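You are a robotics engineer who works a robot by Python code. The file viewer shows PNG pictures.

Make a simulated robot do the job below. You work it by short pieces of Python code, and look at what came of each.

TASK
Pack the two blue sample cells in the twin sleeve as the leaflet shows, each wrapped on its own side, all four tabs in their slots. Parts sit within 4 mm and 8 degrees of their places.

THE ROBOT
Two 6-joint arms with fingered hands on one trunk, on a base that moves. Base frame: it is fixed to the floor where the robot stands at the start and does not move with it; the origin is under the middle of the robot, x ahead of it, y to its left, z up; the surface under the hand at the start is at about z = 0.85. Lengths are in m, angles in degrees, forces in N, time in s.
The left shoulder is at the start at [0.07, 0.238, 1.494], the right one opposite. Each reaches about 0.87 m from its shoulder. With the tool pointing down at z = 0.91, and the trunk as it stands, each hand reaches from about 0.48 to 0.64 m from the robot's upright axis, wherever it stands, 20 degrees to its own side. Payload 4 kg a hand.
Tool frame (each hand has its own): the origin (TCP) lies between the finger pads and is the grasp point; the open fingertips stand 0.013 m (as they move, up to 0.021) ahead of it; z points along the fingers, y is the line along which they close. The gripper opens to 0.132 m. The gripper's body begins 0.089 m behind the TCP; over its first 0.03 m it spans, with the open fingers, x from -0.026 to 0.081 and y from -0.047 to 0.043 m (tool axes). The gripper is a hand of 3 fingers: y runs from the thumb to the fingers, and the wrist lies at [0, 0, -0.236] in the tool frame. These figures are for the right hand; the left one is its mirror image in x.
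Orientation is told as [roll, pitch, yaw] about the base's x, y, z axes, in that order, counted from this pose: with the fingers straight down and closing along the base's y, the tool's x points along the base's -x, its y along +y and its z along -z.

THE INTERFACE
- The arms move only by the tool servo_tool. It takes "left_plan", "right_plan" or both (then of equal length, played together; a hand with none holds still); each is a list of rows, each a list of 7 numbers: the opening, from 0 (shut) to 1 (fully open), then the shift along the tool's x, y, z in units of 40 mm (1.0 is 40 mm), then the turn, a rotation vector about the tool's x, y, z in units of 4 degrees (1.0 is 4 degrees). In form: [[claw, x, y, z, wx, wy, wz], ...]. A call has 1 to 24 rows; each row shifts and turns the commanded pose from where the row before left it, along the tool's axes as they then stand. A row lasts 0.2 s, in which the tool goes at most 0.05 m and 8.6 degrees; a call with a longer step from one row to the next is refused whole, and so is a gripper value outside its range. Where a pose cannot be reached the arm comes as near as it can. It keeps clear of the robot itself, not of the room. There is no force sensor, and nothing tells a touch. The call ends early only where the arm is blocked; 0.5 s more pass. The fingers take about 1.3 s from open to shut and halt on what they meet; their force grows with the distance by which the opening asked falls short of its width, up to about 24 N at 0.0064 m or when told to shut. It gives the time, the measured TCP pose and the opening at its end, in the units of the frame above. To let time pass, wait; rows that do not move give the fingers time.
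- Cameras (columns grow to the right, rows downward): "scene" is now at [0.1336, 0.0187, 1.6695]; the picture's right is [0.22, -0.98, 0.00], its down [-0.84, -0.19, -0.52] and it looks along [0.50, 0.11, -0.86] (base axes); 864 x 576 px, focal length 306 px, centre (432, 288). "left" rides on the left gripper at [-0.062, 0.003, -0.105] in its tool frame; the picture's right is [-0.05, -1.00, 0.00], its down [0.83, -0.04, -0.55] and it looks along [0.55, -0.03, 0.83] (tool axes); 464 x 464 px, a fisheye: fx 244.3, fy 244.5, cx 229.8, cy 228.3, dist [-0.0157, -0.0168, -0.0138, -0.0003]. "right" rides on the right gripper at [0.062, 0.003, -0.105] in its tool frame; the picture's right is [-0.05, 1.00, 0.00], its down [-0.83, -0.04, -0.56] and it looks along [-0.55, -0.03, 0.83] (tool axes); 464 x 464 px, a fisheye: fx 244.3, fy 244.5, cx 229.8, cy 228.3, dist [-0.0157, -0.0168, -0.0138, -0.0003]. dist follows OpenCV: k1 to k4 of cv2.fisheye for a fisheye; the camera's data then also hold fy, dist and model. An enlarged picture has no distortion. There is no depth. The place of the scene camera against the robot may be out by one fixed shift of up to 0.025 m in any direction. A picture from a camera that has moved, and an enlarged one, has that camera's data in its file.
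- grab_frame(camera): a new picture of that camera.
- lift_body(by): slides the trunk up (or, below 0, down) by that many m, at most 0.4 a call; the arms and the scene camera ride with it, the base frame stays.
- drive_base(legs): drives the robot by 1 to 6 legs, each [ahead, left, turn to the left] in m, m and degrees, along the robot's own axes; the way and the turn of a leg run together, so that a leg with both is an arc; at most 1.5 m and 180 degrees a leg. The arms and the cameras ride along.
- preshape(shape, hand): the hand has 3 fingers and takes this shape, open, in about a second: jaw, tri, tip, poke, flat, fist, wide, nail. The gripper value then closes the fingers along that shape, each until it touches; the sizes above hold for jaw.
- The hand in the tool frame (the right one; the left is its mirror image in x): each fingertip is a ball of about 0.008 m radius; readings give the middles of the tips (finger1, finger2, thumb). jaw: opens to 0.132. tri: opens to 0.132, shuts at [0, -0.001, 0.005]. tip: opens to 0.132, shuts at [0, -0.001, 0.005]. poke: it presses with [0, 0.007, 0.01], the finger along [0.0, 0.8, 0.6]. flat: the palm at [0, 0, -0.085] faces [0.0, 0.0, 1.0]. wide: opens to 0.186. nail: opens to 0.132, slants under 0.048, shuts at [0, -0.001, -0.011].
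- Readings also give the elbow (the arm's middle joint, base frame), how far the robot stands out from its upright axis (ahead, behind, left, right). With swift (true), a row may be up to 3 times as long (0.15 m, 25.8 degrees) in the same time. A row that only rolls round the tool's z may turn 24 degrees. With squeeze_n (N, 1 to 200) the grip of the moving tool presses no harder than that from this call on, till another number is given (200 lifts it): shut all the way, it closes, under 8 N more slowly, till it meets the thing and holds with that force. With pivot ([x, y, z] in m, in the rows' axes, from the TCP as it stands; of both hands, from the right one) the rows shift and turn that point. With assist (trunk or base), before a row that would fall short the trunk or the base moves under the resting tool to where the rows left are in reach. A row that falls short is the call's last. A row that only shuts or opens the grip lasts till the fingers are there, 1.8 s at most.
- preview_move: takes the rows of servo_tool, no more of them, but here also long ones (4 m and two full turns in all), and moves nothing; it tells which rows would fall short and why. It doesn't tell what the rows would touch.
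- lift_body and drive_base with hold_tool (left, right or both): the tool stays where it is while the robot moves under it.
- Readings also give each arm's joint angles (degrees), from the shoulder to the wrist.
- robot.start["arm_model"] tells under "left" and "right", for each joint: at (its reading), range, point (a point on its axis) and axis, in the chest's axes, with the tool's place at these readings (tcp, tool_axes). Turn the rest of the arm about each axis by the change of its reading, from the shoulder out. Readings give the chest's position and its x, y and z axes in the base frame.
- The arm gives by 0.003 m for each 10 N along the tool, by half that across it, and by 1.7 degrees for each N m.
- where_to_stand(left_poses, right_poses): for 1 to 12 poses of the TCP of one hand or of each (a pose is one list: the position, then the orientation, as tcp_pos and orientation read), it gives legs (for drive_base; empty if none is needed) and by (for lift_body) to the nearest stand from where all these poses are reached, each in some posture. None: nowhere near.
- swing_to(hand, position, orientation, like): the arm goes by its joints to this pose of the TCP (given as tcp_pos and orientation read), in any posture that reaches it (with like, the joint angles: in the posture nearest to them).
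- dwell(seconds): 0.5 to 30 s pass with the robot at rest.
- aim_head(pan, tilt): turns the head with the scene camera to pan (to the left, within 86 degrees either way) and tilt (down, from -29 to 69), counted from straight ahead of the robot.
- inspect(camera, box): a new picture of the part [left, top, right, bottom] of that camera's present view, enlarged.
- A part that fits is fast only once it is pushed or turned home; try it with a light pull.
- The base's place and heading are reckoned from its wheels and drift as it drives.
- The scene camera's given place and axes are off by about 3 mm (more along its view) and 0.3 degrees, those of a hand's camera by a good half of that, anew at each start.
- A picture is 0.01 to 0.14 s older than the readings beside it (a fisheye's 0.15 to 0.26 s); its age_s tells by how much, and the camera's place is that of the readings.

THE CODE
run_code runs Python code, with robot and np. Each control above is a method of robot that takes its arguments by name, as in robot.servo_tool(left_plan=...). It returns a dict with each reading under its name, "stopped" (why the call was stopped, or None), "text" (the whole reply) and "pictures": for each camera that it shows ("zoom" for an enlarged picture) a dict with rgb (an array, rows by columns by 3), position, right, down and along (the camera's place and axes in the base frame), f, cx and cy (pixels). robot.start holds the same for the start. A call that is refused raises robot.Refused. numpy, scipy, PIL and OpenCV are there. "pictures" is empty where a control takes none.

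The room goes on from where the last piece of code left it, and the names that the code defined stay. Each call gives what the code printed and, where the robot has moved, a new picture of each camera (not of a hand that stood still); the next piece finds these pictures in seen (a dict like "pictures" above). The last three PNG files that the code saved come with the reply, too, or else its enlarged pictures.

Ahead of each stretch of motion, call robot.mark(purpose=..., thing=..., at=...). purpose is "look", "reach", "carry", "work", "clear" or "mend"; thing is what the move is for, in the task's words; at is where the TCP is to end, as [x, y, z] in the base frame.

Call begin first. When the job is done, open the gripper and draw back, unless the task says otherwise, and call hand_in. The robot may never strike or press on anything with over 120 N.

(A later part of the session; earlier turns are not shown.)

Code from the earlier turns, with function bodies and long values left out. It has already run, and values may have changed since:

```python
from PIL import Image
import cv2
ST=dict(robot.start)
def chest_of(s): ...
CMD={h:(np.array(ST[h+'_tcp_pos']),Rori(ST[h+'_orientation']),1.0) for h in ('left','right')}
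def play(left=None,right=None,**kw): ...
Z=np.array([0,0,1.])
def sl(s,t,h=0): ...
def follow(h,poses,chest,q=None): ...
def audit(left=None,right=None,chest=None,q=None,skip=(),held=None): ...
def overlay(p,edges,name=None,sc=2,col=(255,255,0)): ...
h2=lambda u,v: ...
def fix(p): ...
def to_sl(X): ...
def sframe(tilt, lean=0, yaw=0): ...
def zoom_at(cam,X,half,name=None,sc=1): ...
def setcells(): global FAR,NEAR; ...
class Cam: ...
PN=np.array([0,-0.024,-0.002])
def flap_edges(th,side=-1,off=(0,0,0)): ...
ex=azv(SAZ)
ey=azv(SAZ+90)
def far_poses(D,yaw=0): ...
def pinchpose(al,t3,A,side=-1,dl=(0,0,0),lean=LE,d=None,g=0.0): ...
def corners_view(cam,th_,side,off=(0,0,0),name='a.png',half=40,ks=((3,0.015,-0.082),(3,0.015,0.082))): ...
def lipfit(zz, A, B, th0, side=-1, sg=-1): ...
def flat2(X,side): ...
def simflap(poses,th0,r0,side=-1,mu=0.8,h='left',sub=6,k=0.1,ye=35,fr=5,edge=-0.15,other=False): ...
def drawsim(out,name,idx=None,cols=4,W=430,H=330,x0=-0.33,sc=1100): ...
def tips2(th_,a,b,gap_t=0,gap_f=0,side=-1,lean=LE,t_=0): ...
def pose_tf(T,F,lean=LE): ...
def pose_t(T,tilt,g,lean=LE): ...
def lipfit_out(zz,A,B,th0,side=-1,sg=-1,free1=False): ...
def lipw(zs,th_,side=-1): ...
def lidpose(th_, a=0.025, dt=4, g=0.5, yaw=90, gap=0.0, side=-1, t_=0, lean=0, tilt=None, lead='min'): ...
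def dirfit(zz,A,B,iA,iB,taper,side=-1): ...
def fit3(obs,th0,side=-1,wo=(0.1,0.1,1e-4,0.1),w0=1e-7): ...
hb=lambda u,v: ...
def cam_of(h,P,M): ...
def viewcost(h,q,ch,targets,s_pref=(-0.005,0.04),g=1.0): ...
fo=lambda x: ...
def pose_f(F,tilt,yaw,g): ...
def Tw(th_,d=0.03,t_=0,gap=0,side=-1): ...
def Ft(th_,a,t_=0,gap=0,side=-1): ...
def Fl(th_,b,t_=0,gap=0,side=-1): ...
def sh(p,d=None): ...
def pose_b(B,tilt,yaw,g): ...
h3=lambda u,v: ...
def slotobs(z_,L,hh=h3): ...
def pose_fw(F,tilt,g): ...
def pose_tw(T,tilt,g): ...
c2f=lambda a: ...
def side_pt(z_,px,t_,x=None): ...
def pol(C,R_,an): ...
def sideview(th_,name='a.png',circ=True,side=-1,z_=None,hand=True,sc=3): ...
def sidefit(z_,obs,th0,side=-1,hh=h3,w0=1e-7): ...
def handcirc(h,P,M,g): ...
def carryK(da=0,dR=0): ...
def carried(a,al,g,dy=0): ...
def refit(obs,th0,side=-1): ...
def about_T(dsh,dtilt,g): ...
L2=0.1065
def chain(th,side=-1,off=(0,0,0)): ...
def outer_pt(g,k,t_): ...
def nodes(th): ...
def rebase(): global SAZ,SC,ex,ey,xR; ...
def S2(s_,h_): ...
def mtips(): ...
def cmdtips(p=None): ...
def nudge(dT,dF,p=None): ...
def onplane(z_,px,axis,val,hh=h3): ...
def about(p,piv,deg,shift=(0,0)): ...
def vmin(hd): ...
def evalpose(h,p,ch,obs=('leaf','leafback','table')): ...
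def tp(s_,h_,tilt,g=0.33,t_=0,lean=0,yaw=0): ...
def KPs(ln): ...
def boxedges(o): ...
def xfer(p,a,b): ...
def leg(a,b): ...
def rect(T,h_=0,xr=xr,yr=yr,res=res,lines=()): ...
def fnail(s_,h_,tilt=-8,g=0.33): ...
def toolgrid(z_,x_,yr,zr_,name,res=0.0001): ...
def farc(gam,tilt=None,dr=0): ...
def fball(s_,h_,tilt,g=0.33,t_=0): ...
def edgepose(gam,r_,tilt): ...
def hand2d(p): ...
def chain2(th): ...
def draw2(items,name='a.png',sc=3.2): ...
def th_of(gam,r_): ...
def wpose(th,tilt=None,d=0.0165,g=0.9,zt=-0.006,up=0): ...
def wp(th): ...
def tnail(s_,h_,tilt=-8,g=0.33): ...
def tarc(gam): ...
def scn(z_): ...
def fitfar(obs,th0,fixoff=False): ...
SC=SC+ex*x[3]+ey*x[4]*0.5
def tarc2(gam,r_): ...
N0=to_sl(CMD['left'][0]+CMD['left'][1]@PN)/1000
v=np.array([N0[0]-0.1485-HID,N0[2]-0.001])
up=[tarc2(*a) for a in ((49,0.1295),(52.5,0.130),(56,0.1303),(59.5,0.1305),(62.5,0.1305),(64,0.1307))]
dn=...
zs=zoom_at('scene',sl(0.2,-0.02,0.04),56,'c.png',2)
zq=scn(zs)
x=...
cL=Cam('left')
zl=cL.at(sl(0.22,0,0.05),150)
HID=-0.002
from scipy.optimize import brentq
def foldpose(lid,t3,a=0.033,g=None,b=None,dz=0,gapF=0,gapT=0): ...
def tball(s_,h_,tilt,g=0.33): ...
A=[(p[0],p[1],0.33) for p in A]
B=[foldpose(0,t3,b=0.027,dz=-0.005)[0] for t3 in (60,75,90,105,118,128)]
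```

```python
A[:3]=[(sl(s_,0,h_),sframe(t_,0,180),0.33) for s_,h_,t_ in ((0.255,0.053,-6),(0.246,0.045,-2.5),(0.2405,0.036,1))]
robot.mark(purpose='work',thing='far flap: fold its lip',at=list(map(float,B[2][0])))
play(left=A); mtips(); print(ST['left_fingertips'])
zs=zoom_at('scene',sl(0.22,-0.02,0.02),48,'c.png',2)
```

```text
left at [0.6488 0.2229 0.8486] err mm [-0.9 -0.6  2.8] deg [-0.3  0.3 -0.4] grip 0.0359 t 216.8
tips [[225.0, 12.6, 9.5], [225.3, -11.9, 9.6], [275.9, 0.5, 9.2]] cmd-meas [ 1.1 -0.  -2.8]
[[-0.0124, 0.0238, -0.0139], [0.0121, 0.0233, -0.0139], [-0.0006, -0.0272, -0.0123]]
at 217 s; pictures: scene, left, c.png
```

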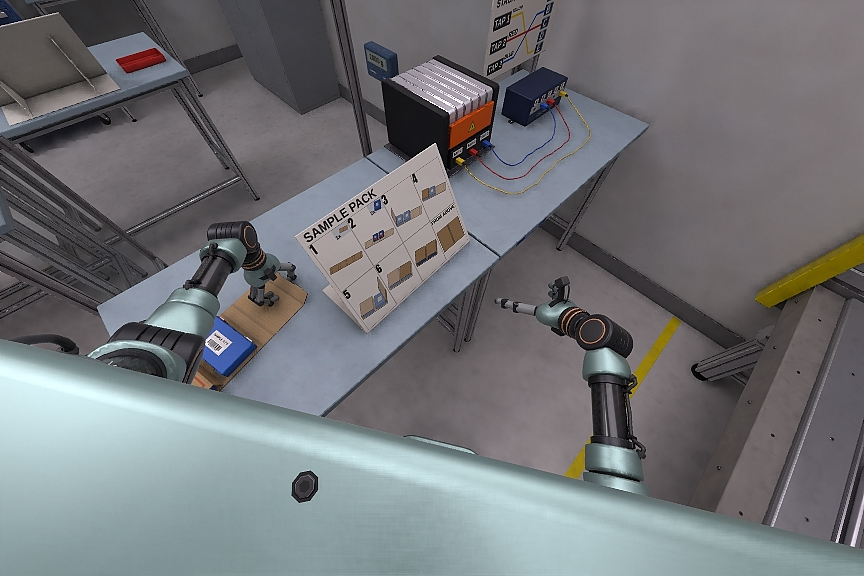

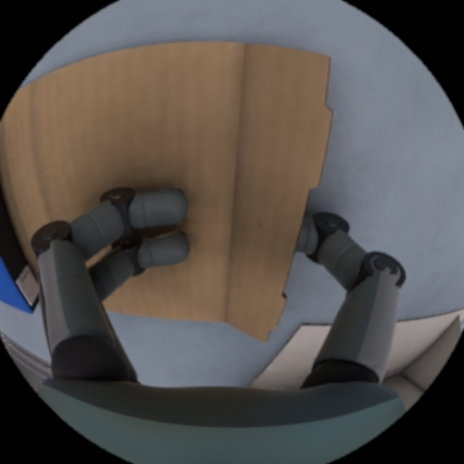

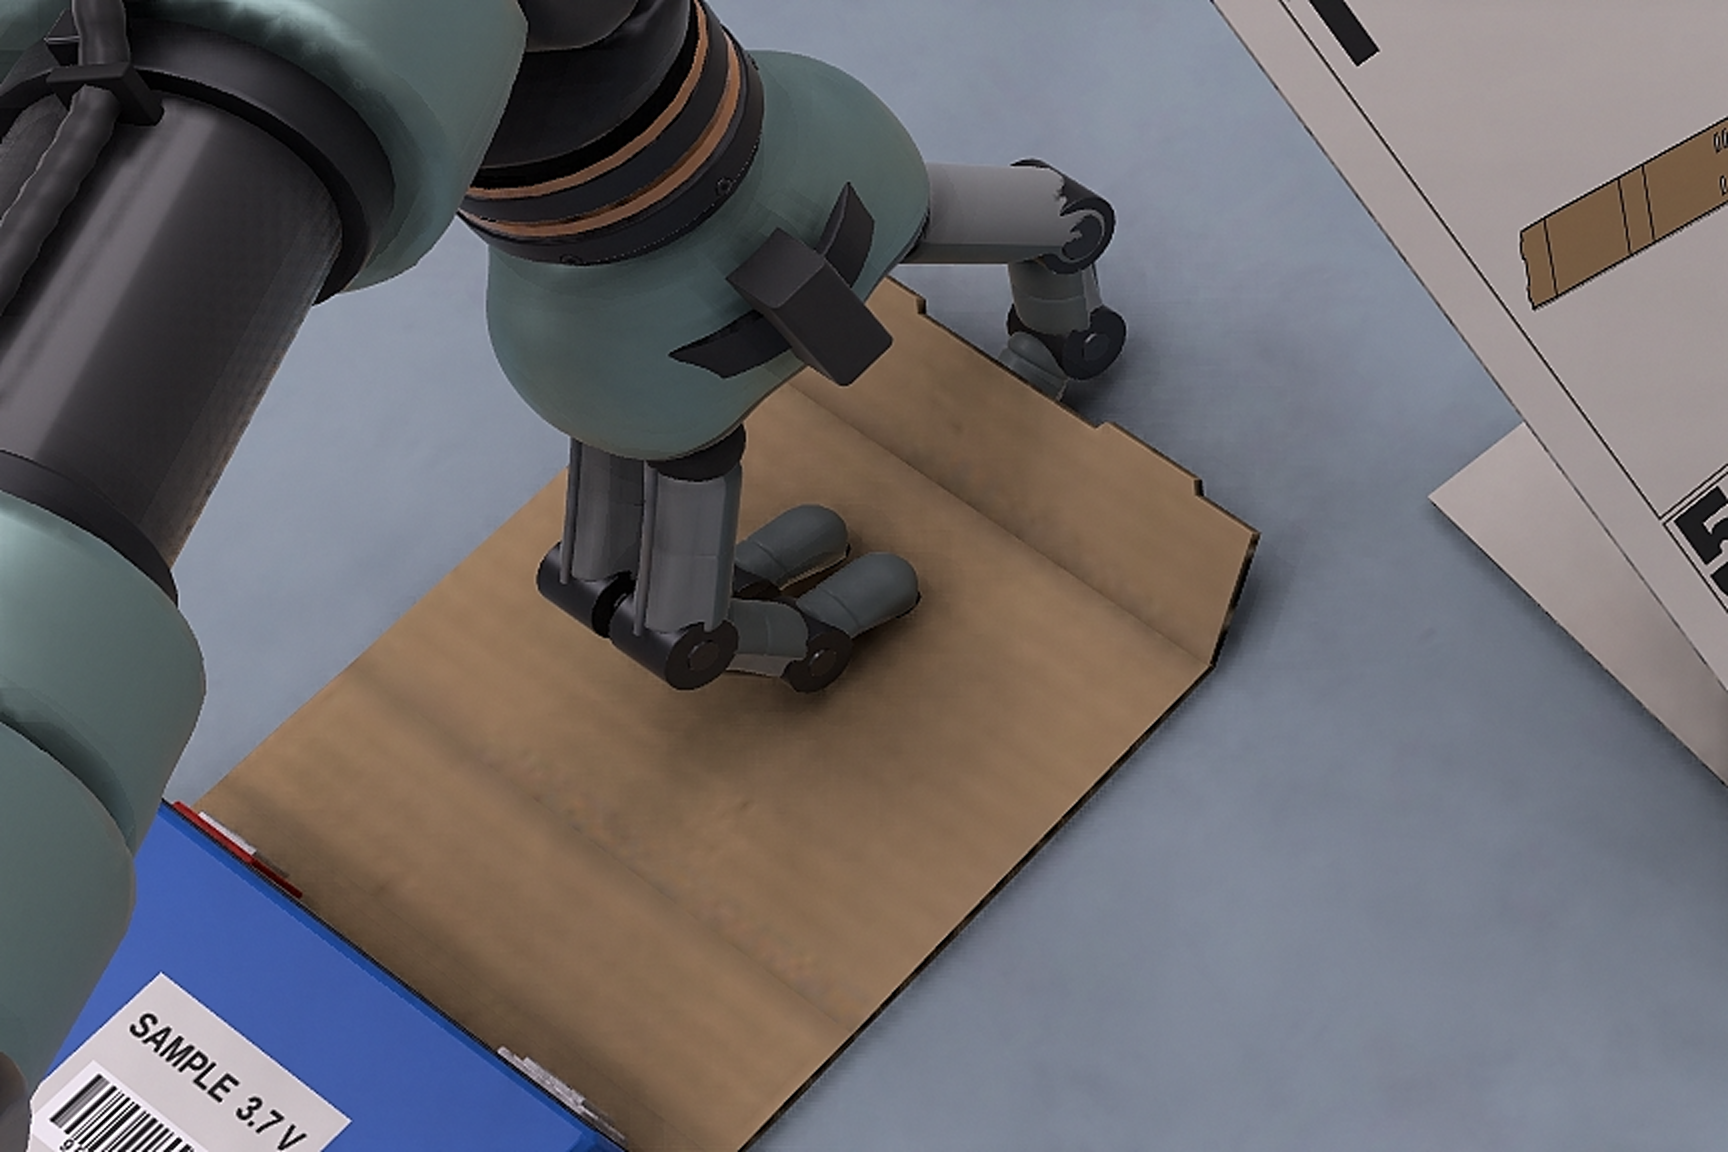

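```python
B=[foldpose(0,t3,b=0.0265,dz=-0.005)[0] for t3 in (60,75,90)]
play(left=B); mtips(); print(ST['left_fingertips'])
zs=zoom_at('scene',sl(0.23,-0.03,0.02),40,'c.png',2)
```

```text
left at [0.6467 0.2224 0.857 ] err mm [0.7 1.6 3. ] deg [-0.2  0.5 -0.2] grip 0.0273 t 217.9
tips [[228.1, 12.6, 13.2], [228.0, -11.3, 12.7], [261.6, 0.7, 25.3]] cmd-meas [-1.6 -0.9 -3. ]
[[-0.0117, 0.0147, -0.0147], [0.0122, 0.0149, -0.0143], [0.0001, -0.021, -0.0142]]
at 218 s; pictures: scene, left, c.png
```

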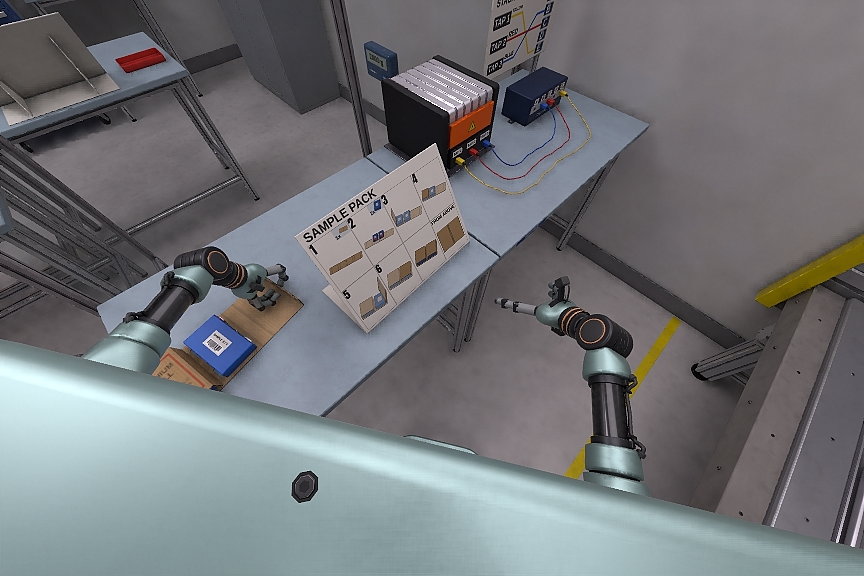

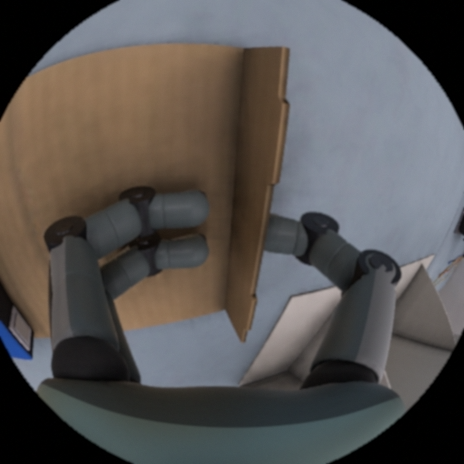

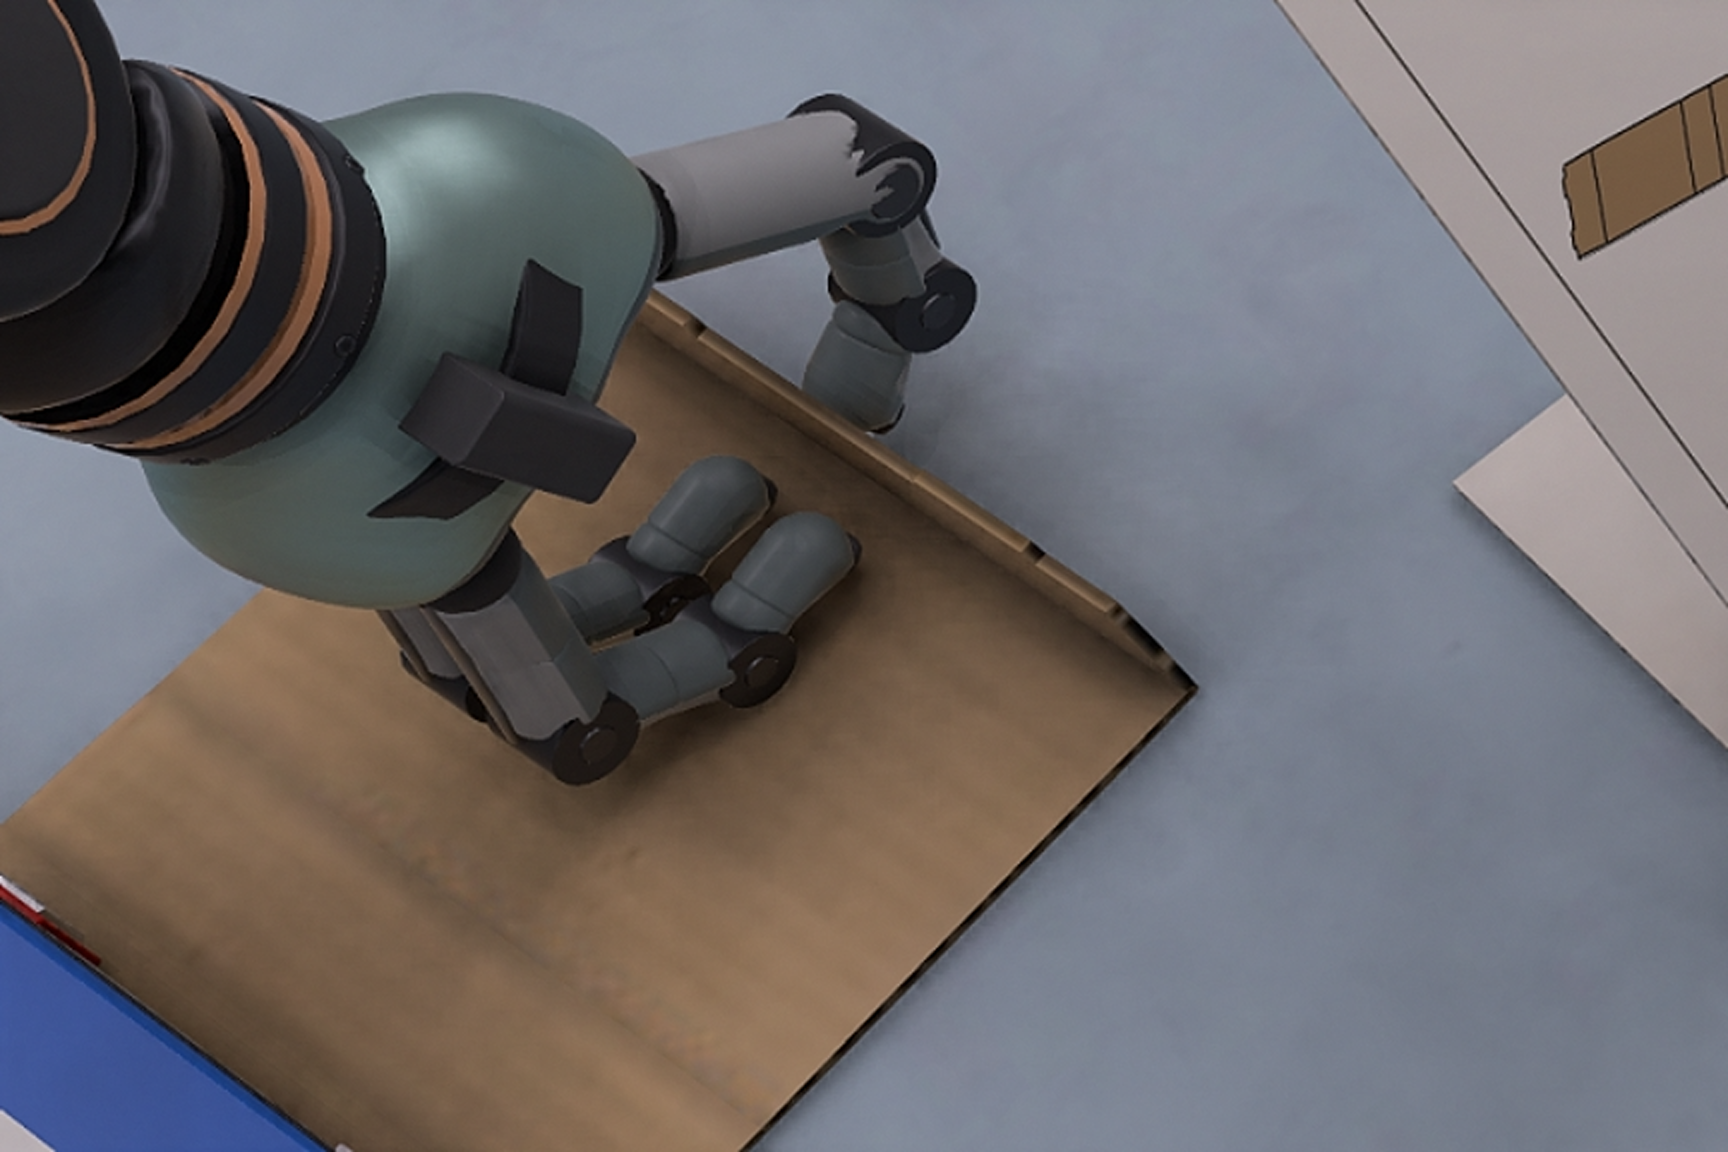

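```python
gB=CMD['left'][2]; Tc=to_sl(CMD['left'][0]+CMD['left'][1]@np.array([0,-(gB*0.066+0.009),-0.012])); print(gB,Tc)
C=[tball(s_,h_,t_,gB) for s_,h_,t_ in ((0.2635,0.0198,17),(0.261,0.0198,12.5),(0.257,0.020,10.5),(0.253,0.020,10.5),(0.249,0.020,10.5),(0.246,0.0198,10.5))]
play(left=C); mtips(); print(ST['left_fingertips'])
zs=zoom_at('scene',sl(0.22,-0.04,0.02),40,'c.png',2)
cL=Cam('left'); zl=cL.at(sl(0.235,0.075,0.015),70,'a.png',2)
```

```text
0.22782603569904472 [263.5168  -0.      21.4766]
left at [0.6337 0.2119 0.8596] err mm [4.5 3.6 3.6] deg [ 0.2 -0.3 -0.3] grip 0.0311 t 219.8
tips [[205.7, 12.4, 13.9], [205.5, -12.3, 12.6], [256.2, 0.3, 23.1]] cmd-meas [-5.8 -0.2 -3.6]
[[-0.0121, 0.023, -0.0112], [0.0126, 0.0233, -0.01], [-0.0002, -0.0284, -0.0107]]
at 220 s; pictures: scene, left, c.png, a.png
```

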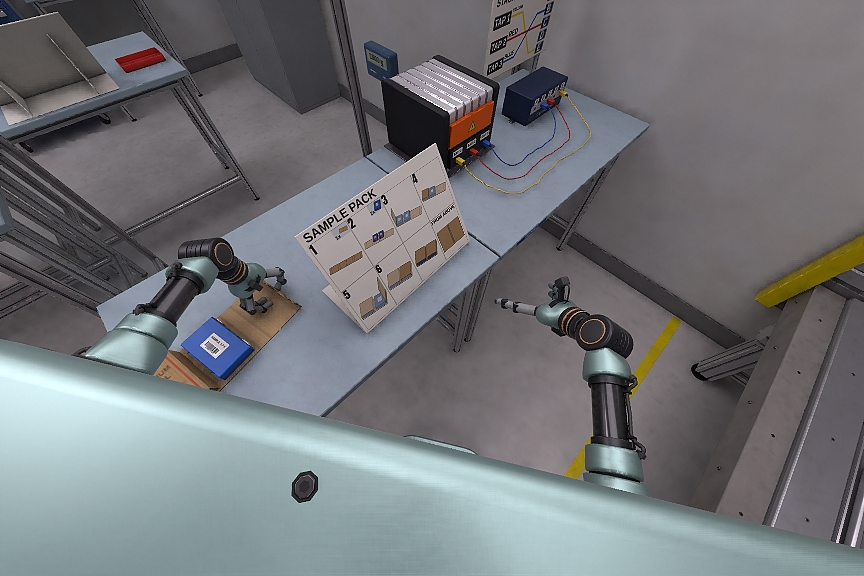

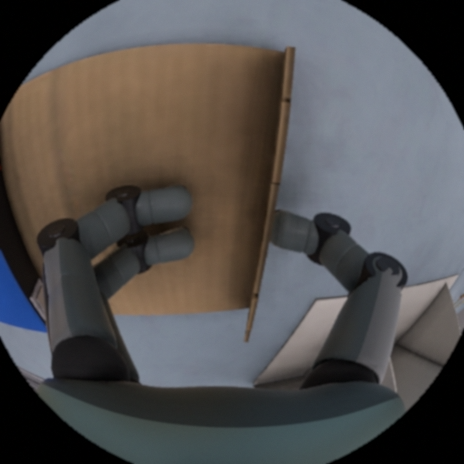

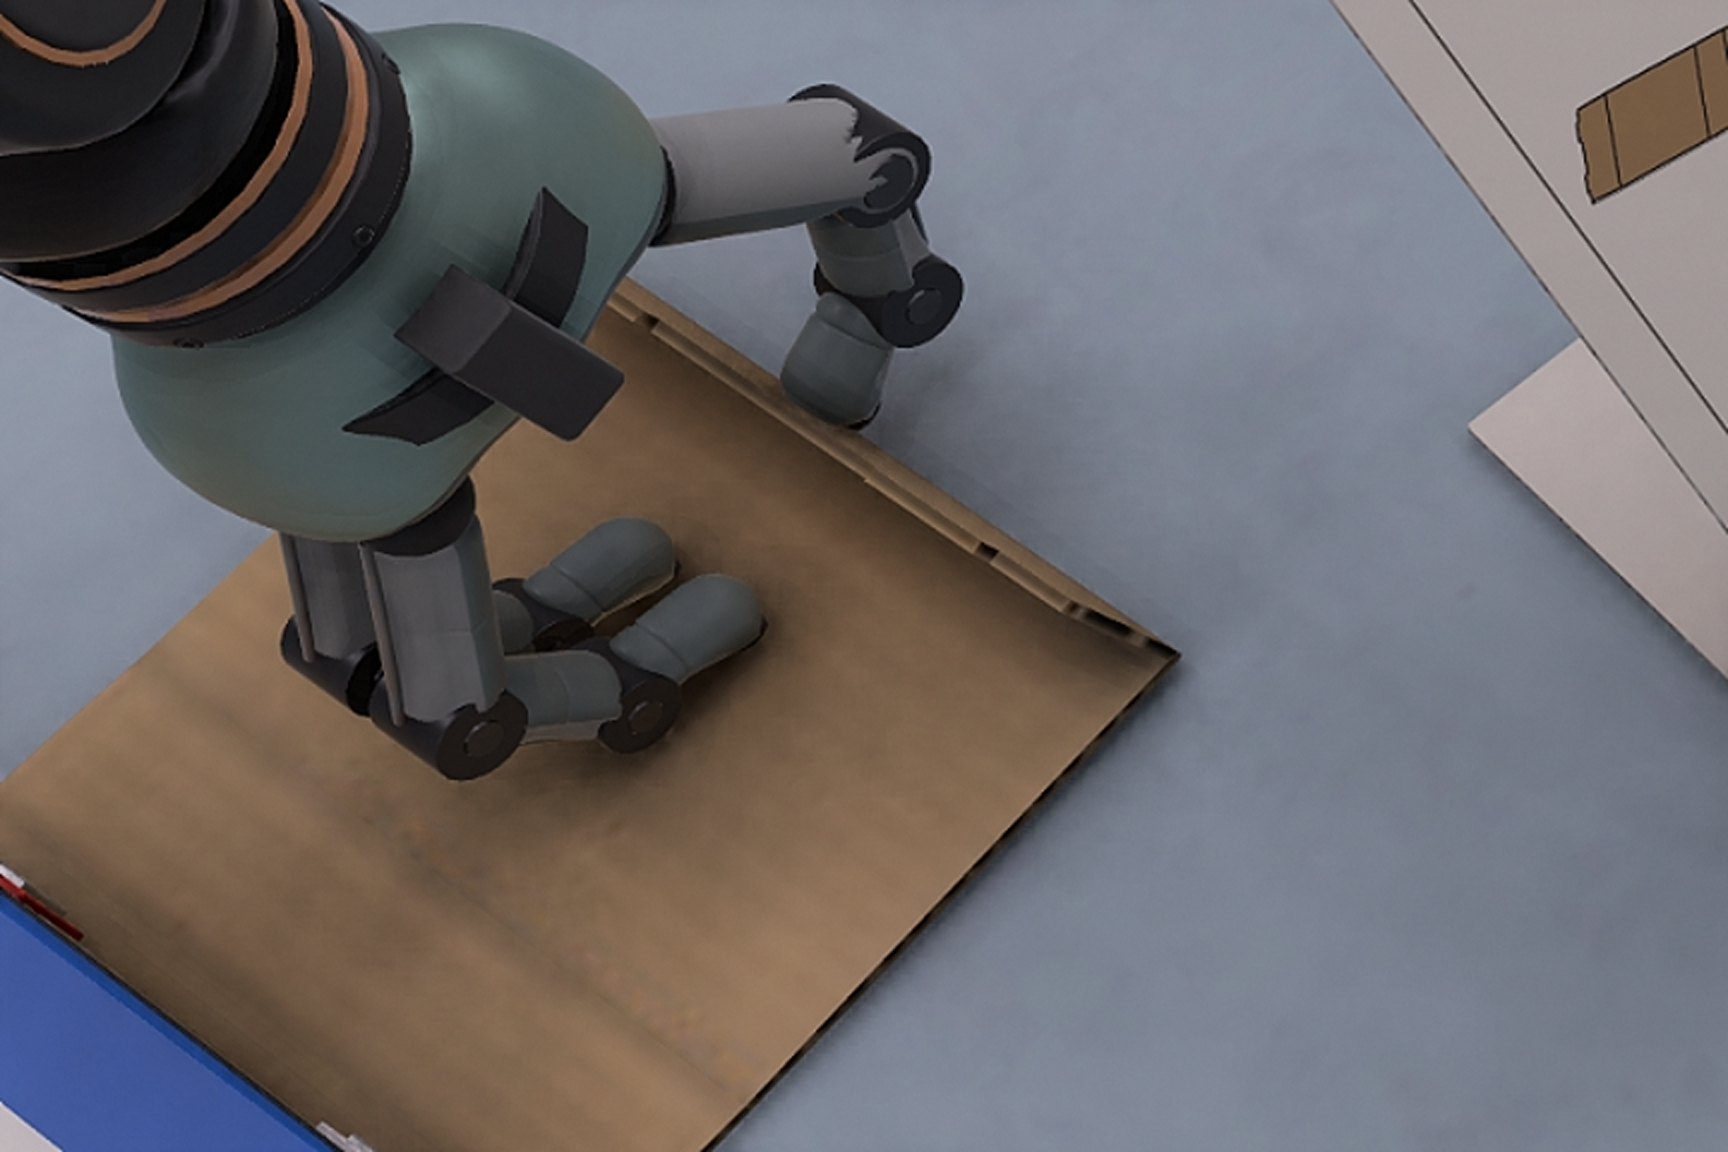

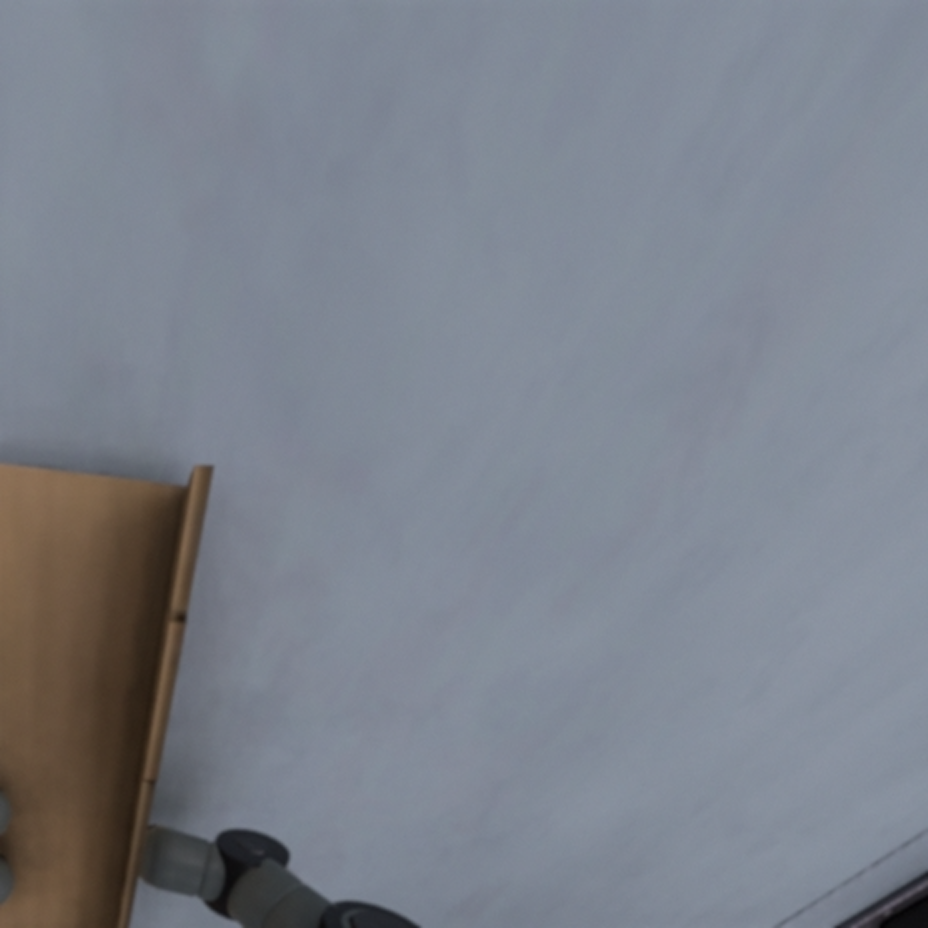

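```python
zq=scn(zs)
def lipang(zq,pc,pe,hh=h2):
    c=onplane(zq,pc,'t',-0.082,hh); e=onplane(zq,pe,'t',-0.0795,hh); d=e-c; print('crease',c,'edge',e,'len',np.hypot(d[0],d[2]).round(1),'abs angle',np.degrees(np.arctan2(d[2],d[0])).round(1))
lipang(zq,(1177,655),(1068,610))
print(onplane(zq,(1177,655),'h',-0.0015,h2),onplane(zq,(738,1112),'h',0,h2))
print(onplane(zl,(203,466),'t',0.0795,h2),onplane(zl,(187,487),'h',0,h2))
```

```text
crease [247.2 -82.   -2.1] edge [237.6 -79.5  28.5] len 32.1 abs angle 107.4
[247.1 -82.4  -1.5] [138.  -84.3   0. ]
[238.6  79.5  22.7] [245.6  80.8   0. ]
at 220 s; pictures: none, as the robot has not moved
```

```python
C=[tball(s_,h_,t_,gB) for s_,h_,t_ in ((0.246,0.0203,14),(0.246,0.0208,17.5),(0.2455,0.021,20.5),(0.245,0.021,23))]
play(left=C); mtips(); print(ST['left_fingertips'])
zs=zoom_at('scene',sl(0.22,-0.04,0.02),40,'c.png',2)
```

```text
left at [0.6328 0.2097 0.8605] err mm [ 1.2 -0.4  7.6] deg [-0.7  1.1  0.1] grip 0.0301 t 221.4
tips [[202.4, 10.9, 11.3], [203.2, -12.8, 11.5], [246.4, -1.7, 28.4]] cmd-meas [-0.7  1.  -7.6]
[[-0.012, 0.0229, -0.0125], [0.0117, 0.0221, -0.0124], [0.0007, -0.0243, -0.0121]]
at 221 s; pictures: scene, left, c.png
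```

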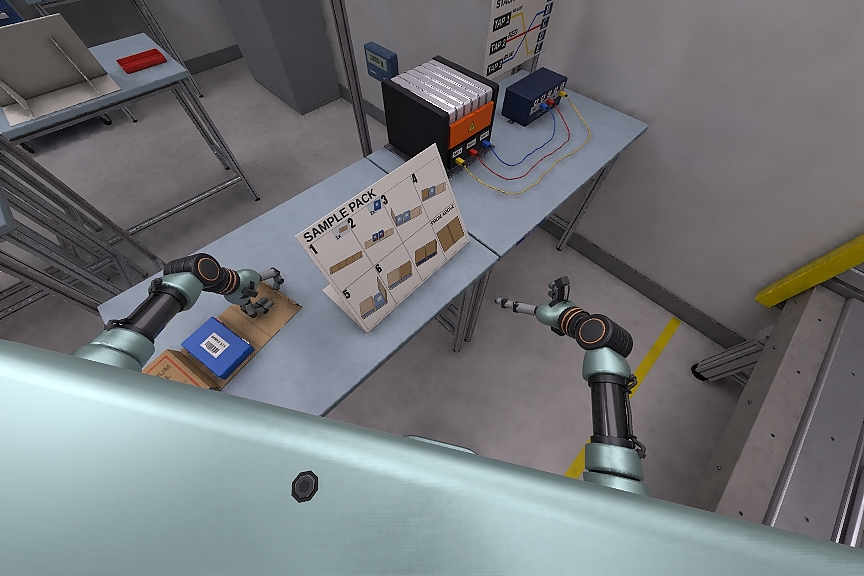

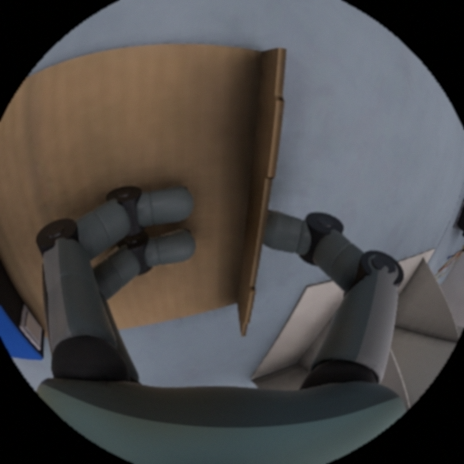

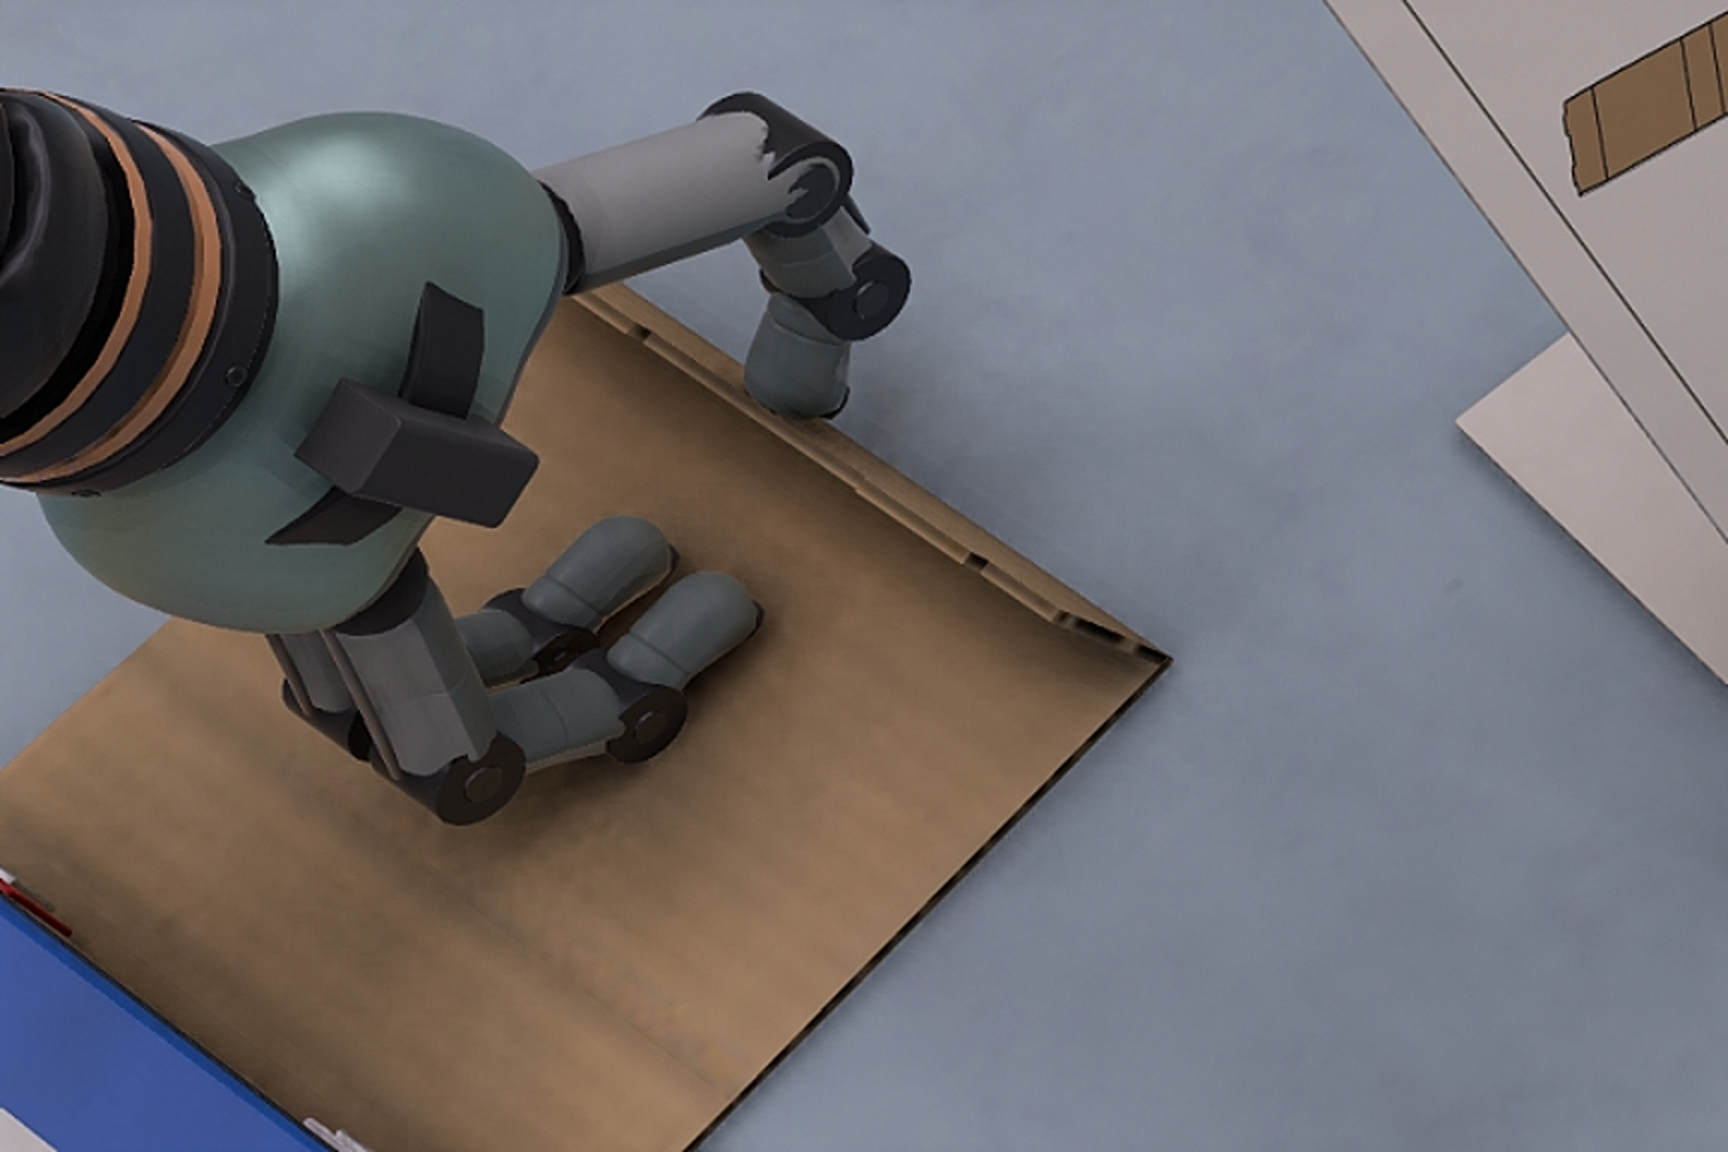

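```python
import inspect as _i
zs=zoom_at('scene',sl(0.22,-0.04,0.01),50,'a.png',2)
z2=zoom_at('scene',sl(0.05,-0.03,0.01),110,'b.png',2)
pl=robot.grab_frame(camera='left')['pictures']['left']; Image.fromarray(cv2.resize(pl['rgb'],None,fx=2,fy=2,interpolation=cv2.INTER_CUBIC)).save('c.png')
mtips()
print(zs['rgb'].shape)
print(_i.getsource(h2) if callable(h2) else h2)
```

```text
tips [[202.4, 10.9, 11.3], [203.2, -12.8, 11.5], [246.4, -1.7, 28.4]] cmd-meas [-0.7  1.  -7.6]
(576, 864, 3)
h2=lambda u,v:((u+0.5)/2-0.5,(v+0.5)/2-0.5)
at 221 s; pictures: a.png, b.png, c.png
```

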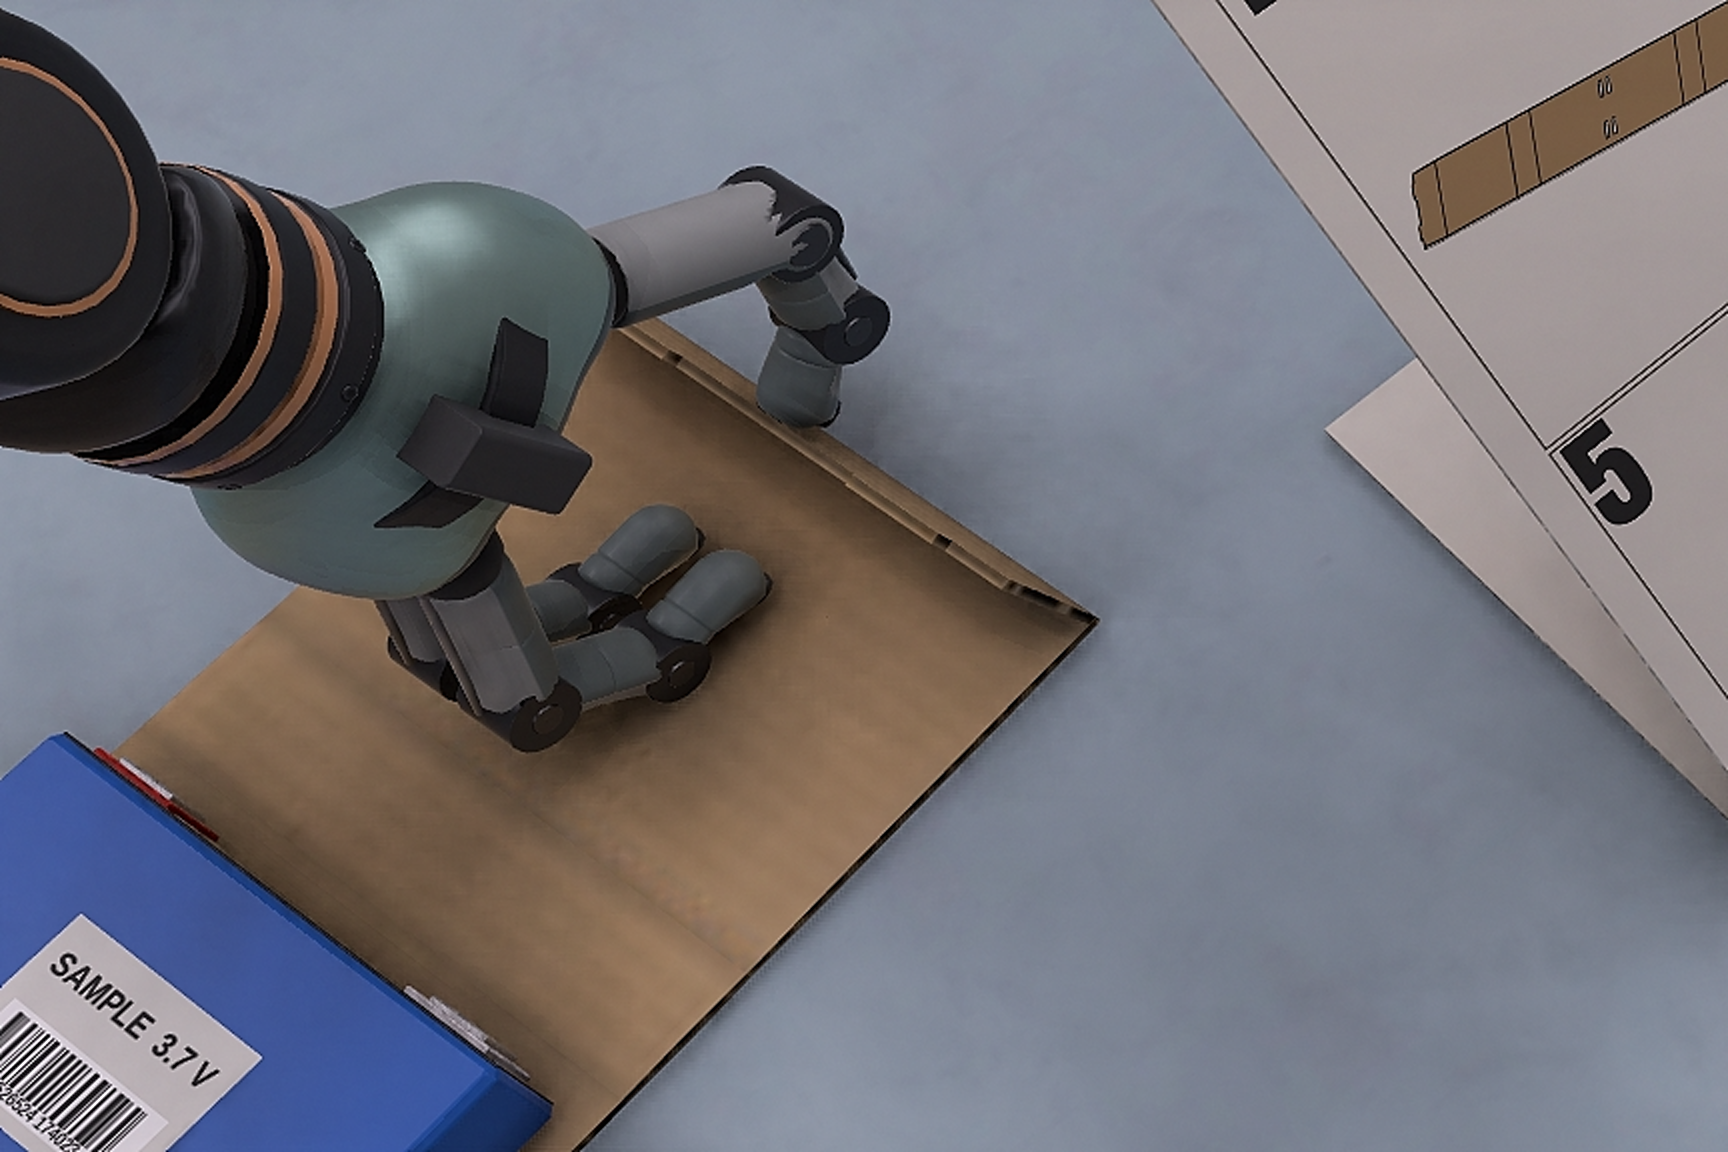

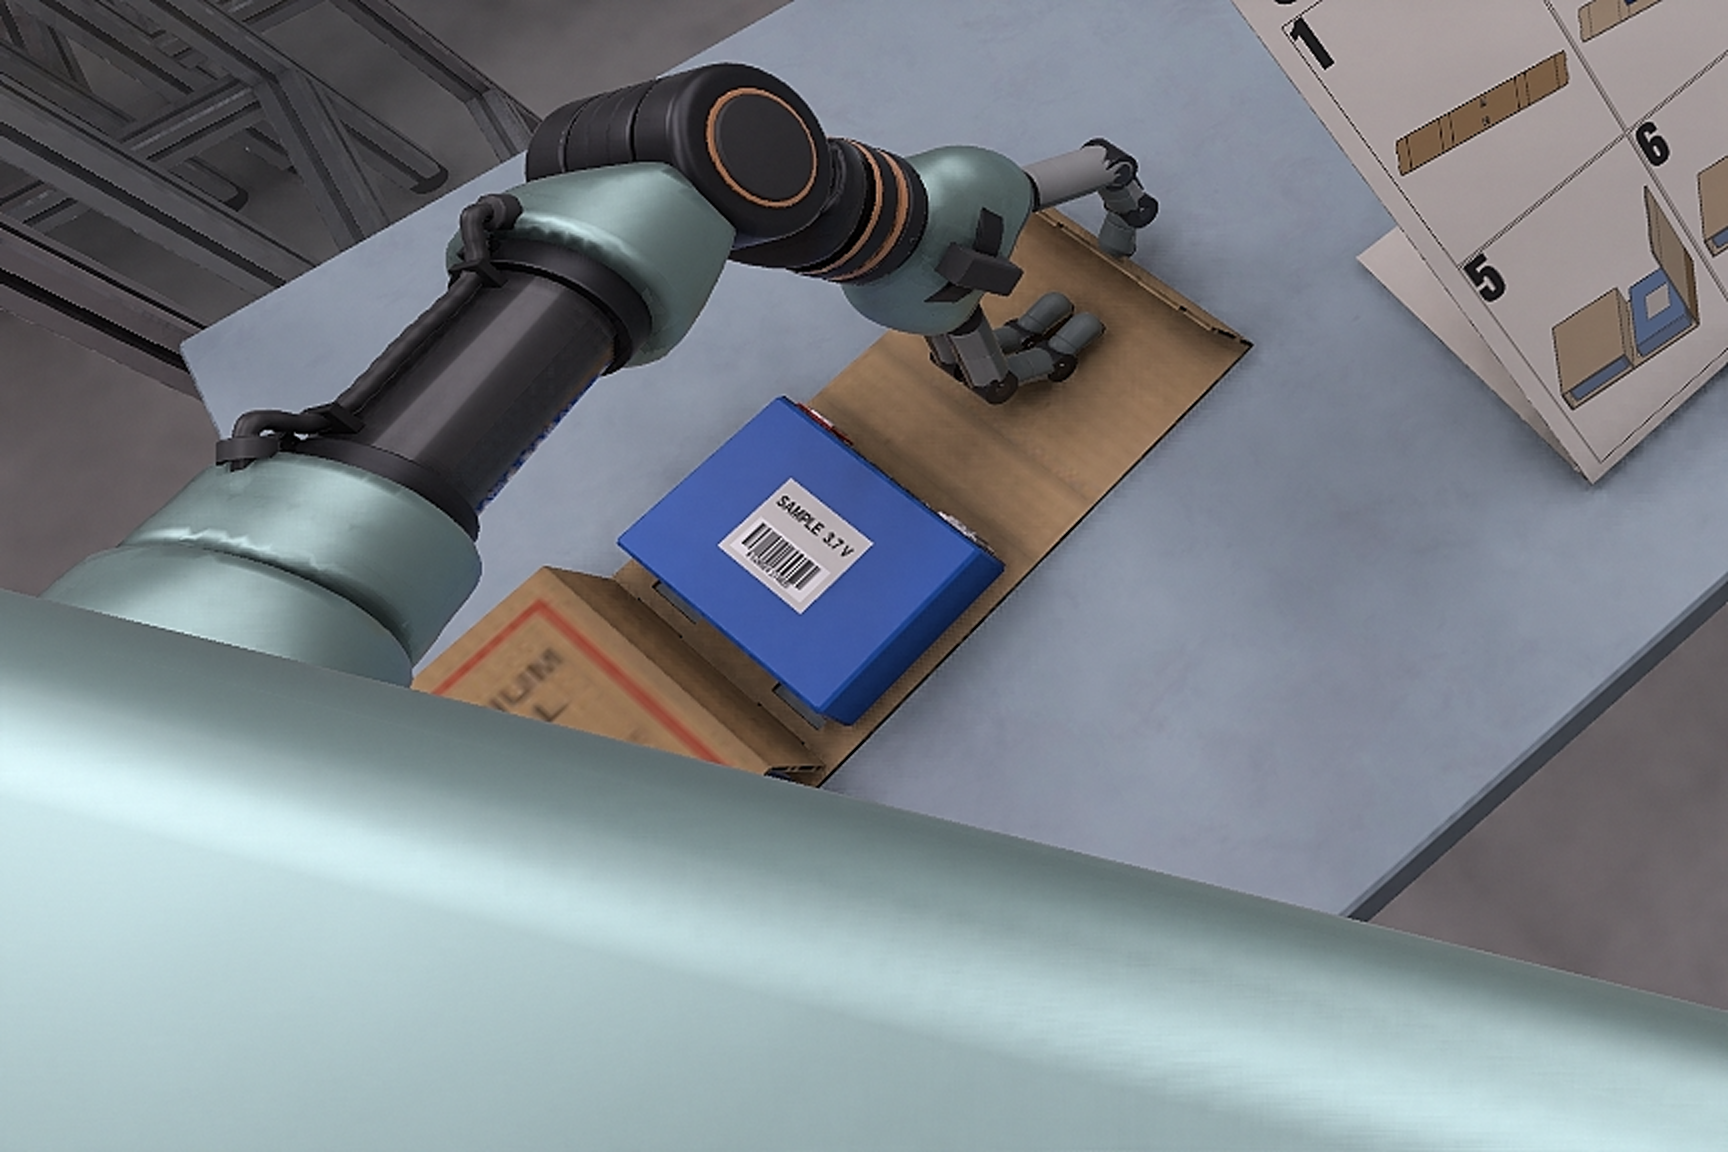

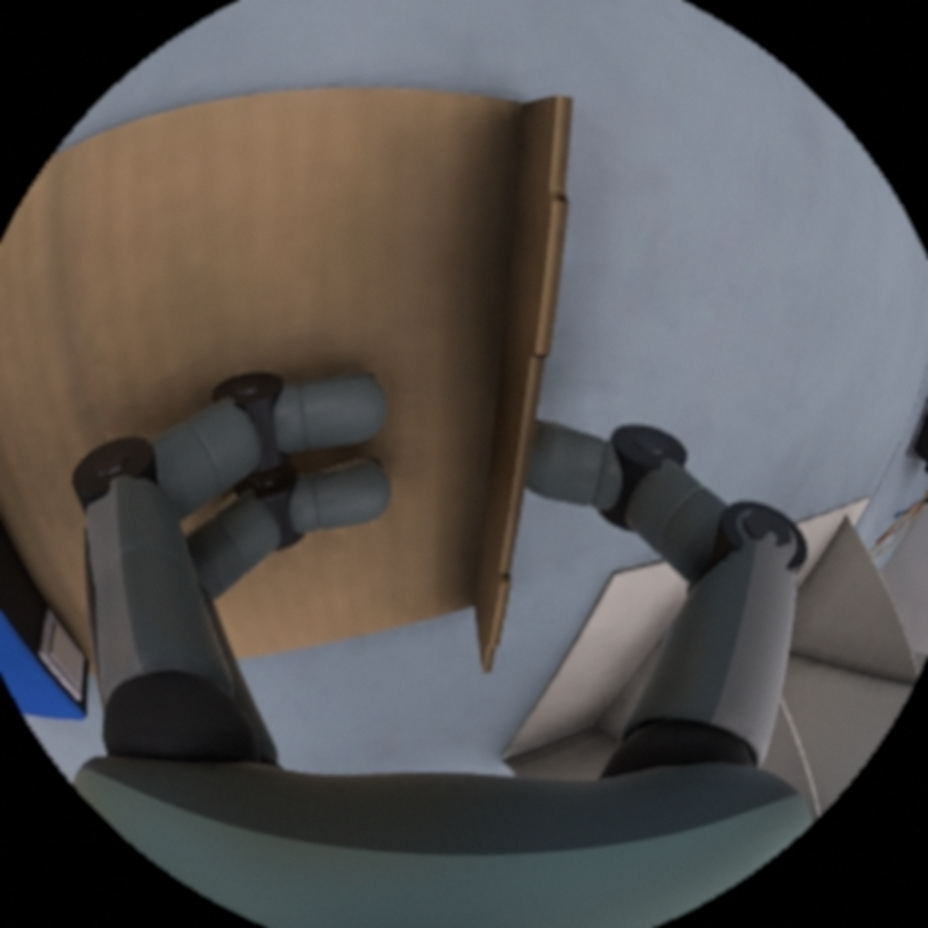

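```python
zs=zoom_at('scene',sl(0.235,-0.06,0.01),24,'a.png',2)
zg=zoom_at('scene',sl(0.02,-0.04,0.0),30,'b.png',2)
```

```text
at 221 s; pictures: a.png, b.png
```

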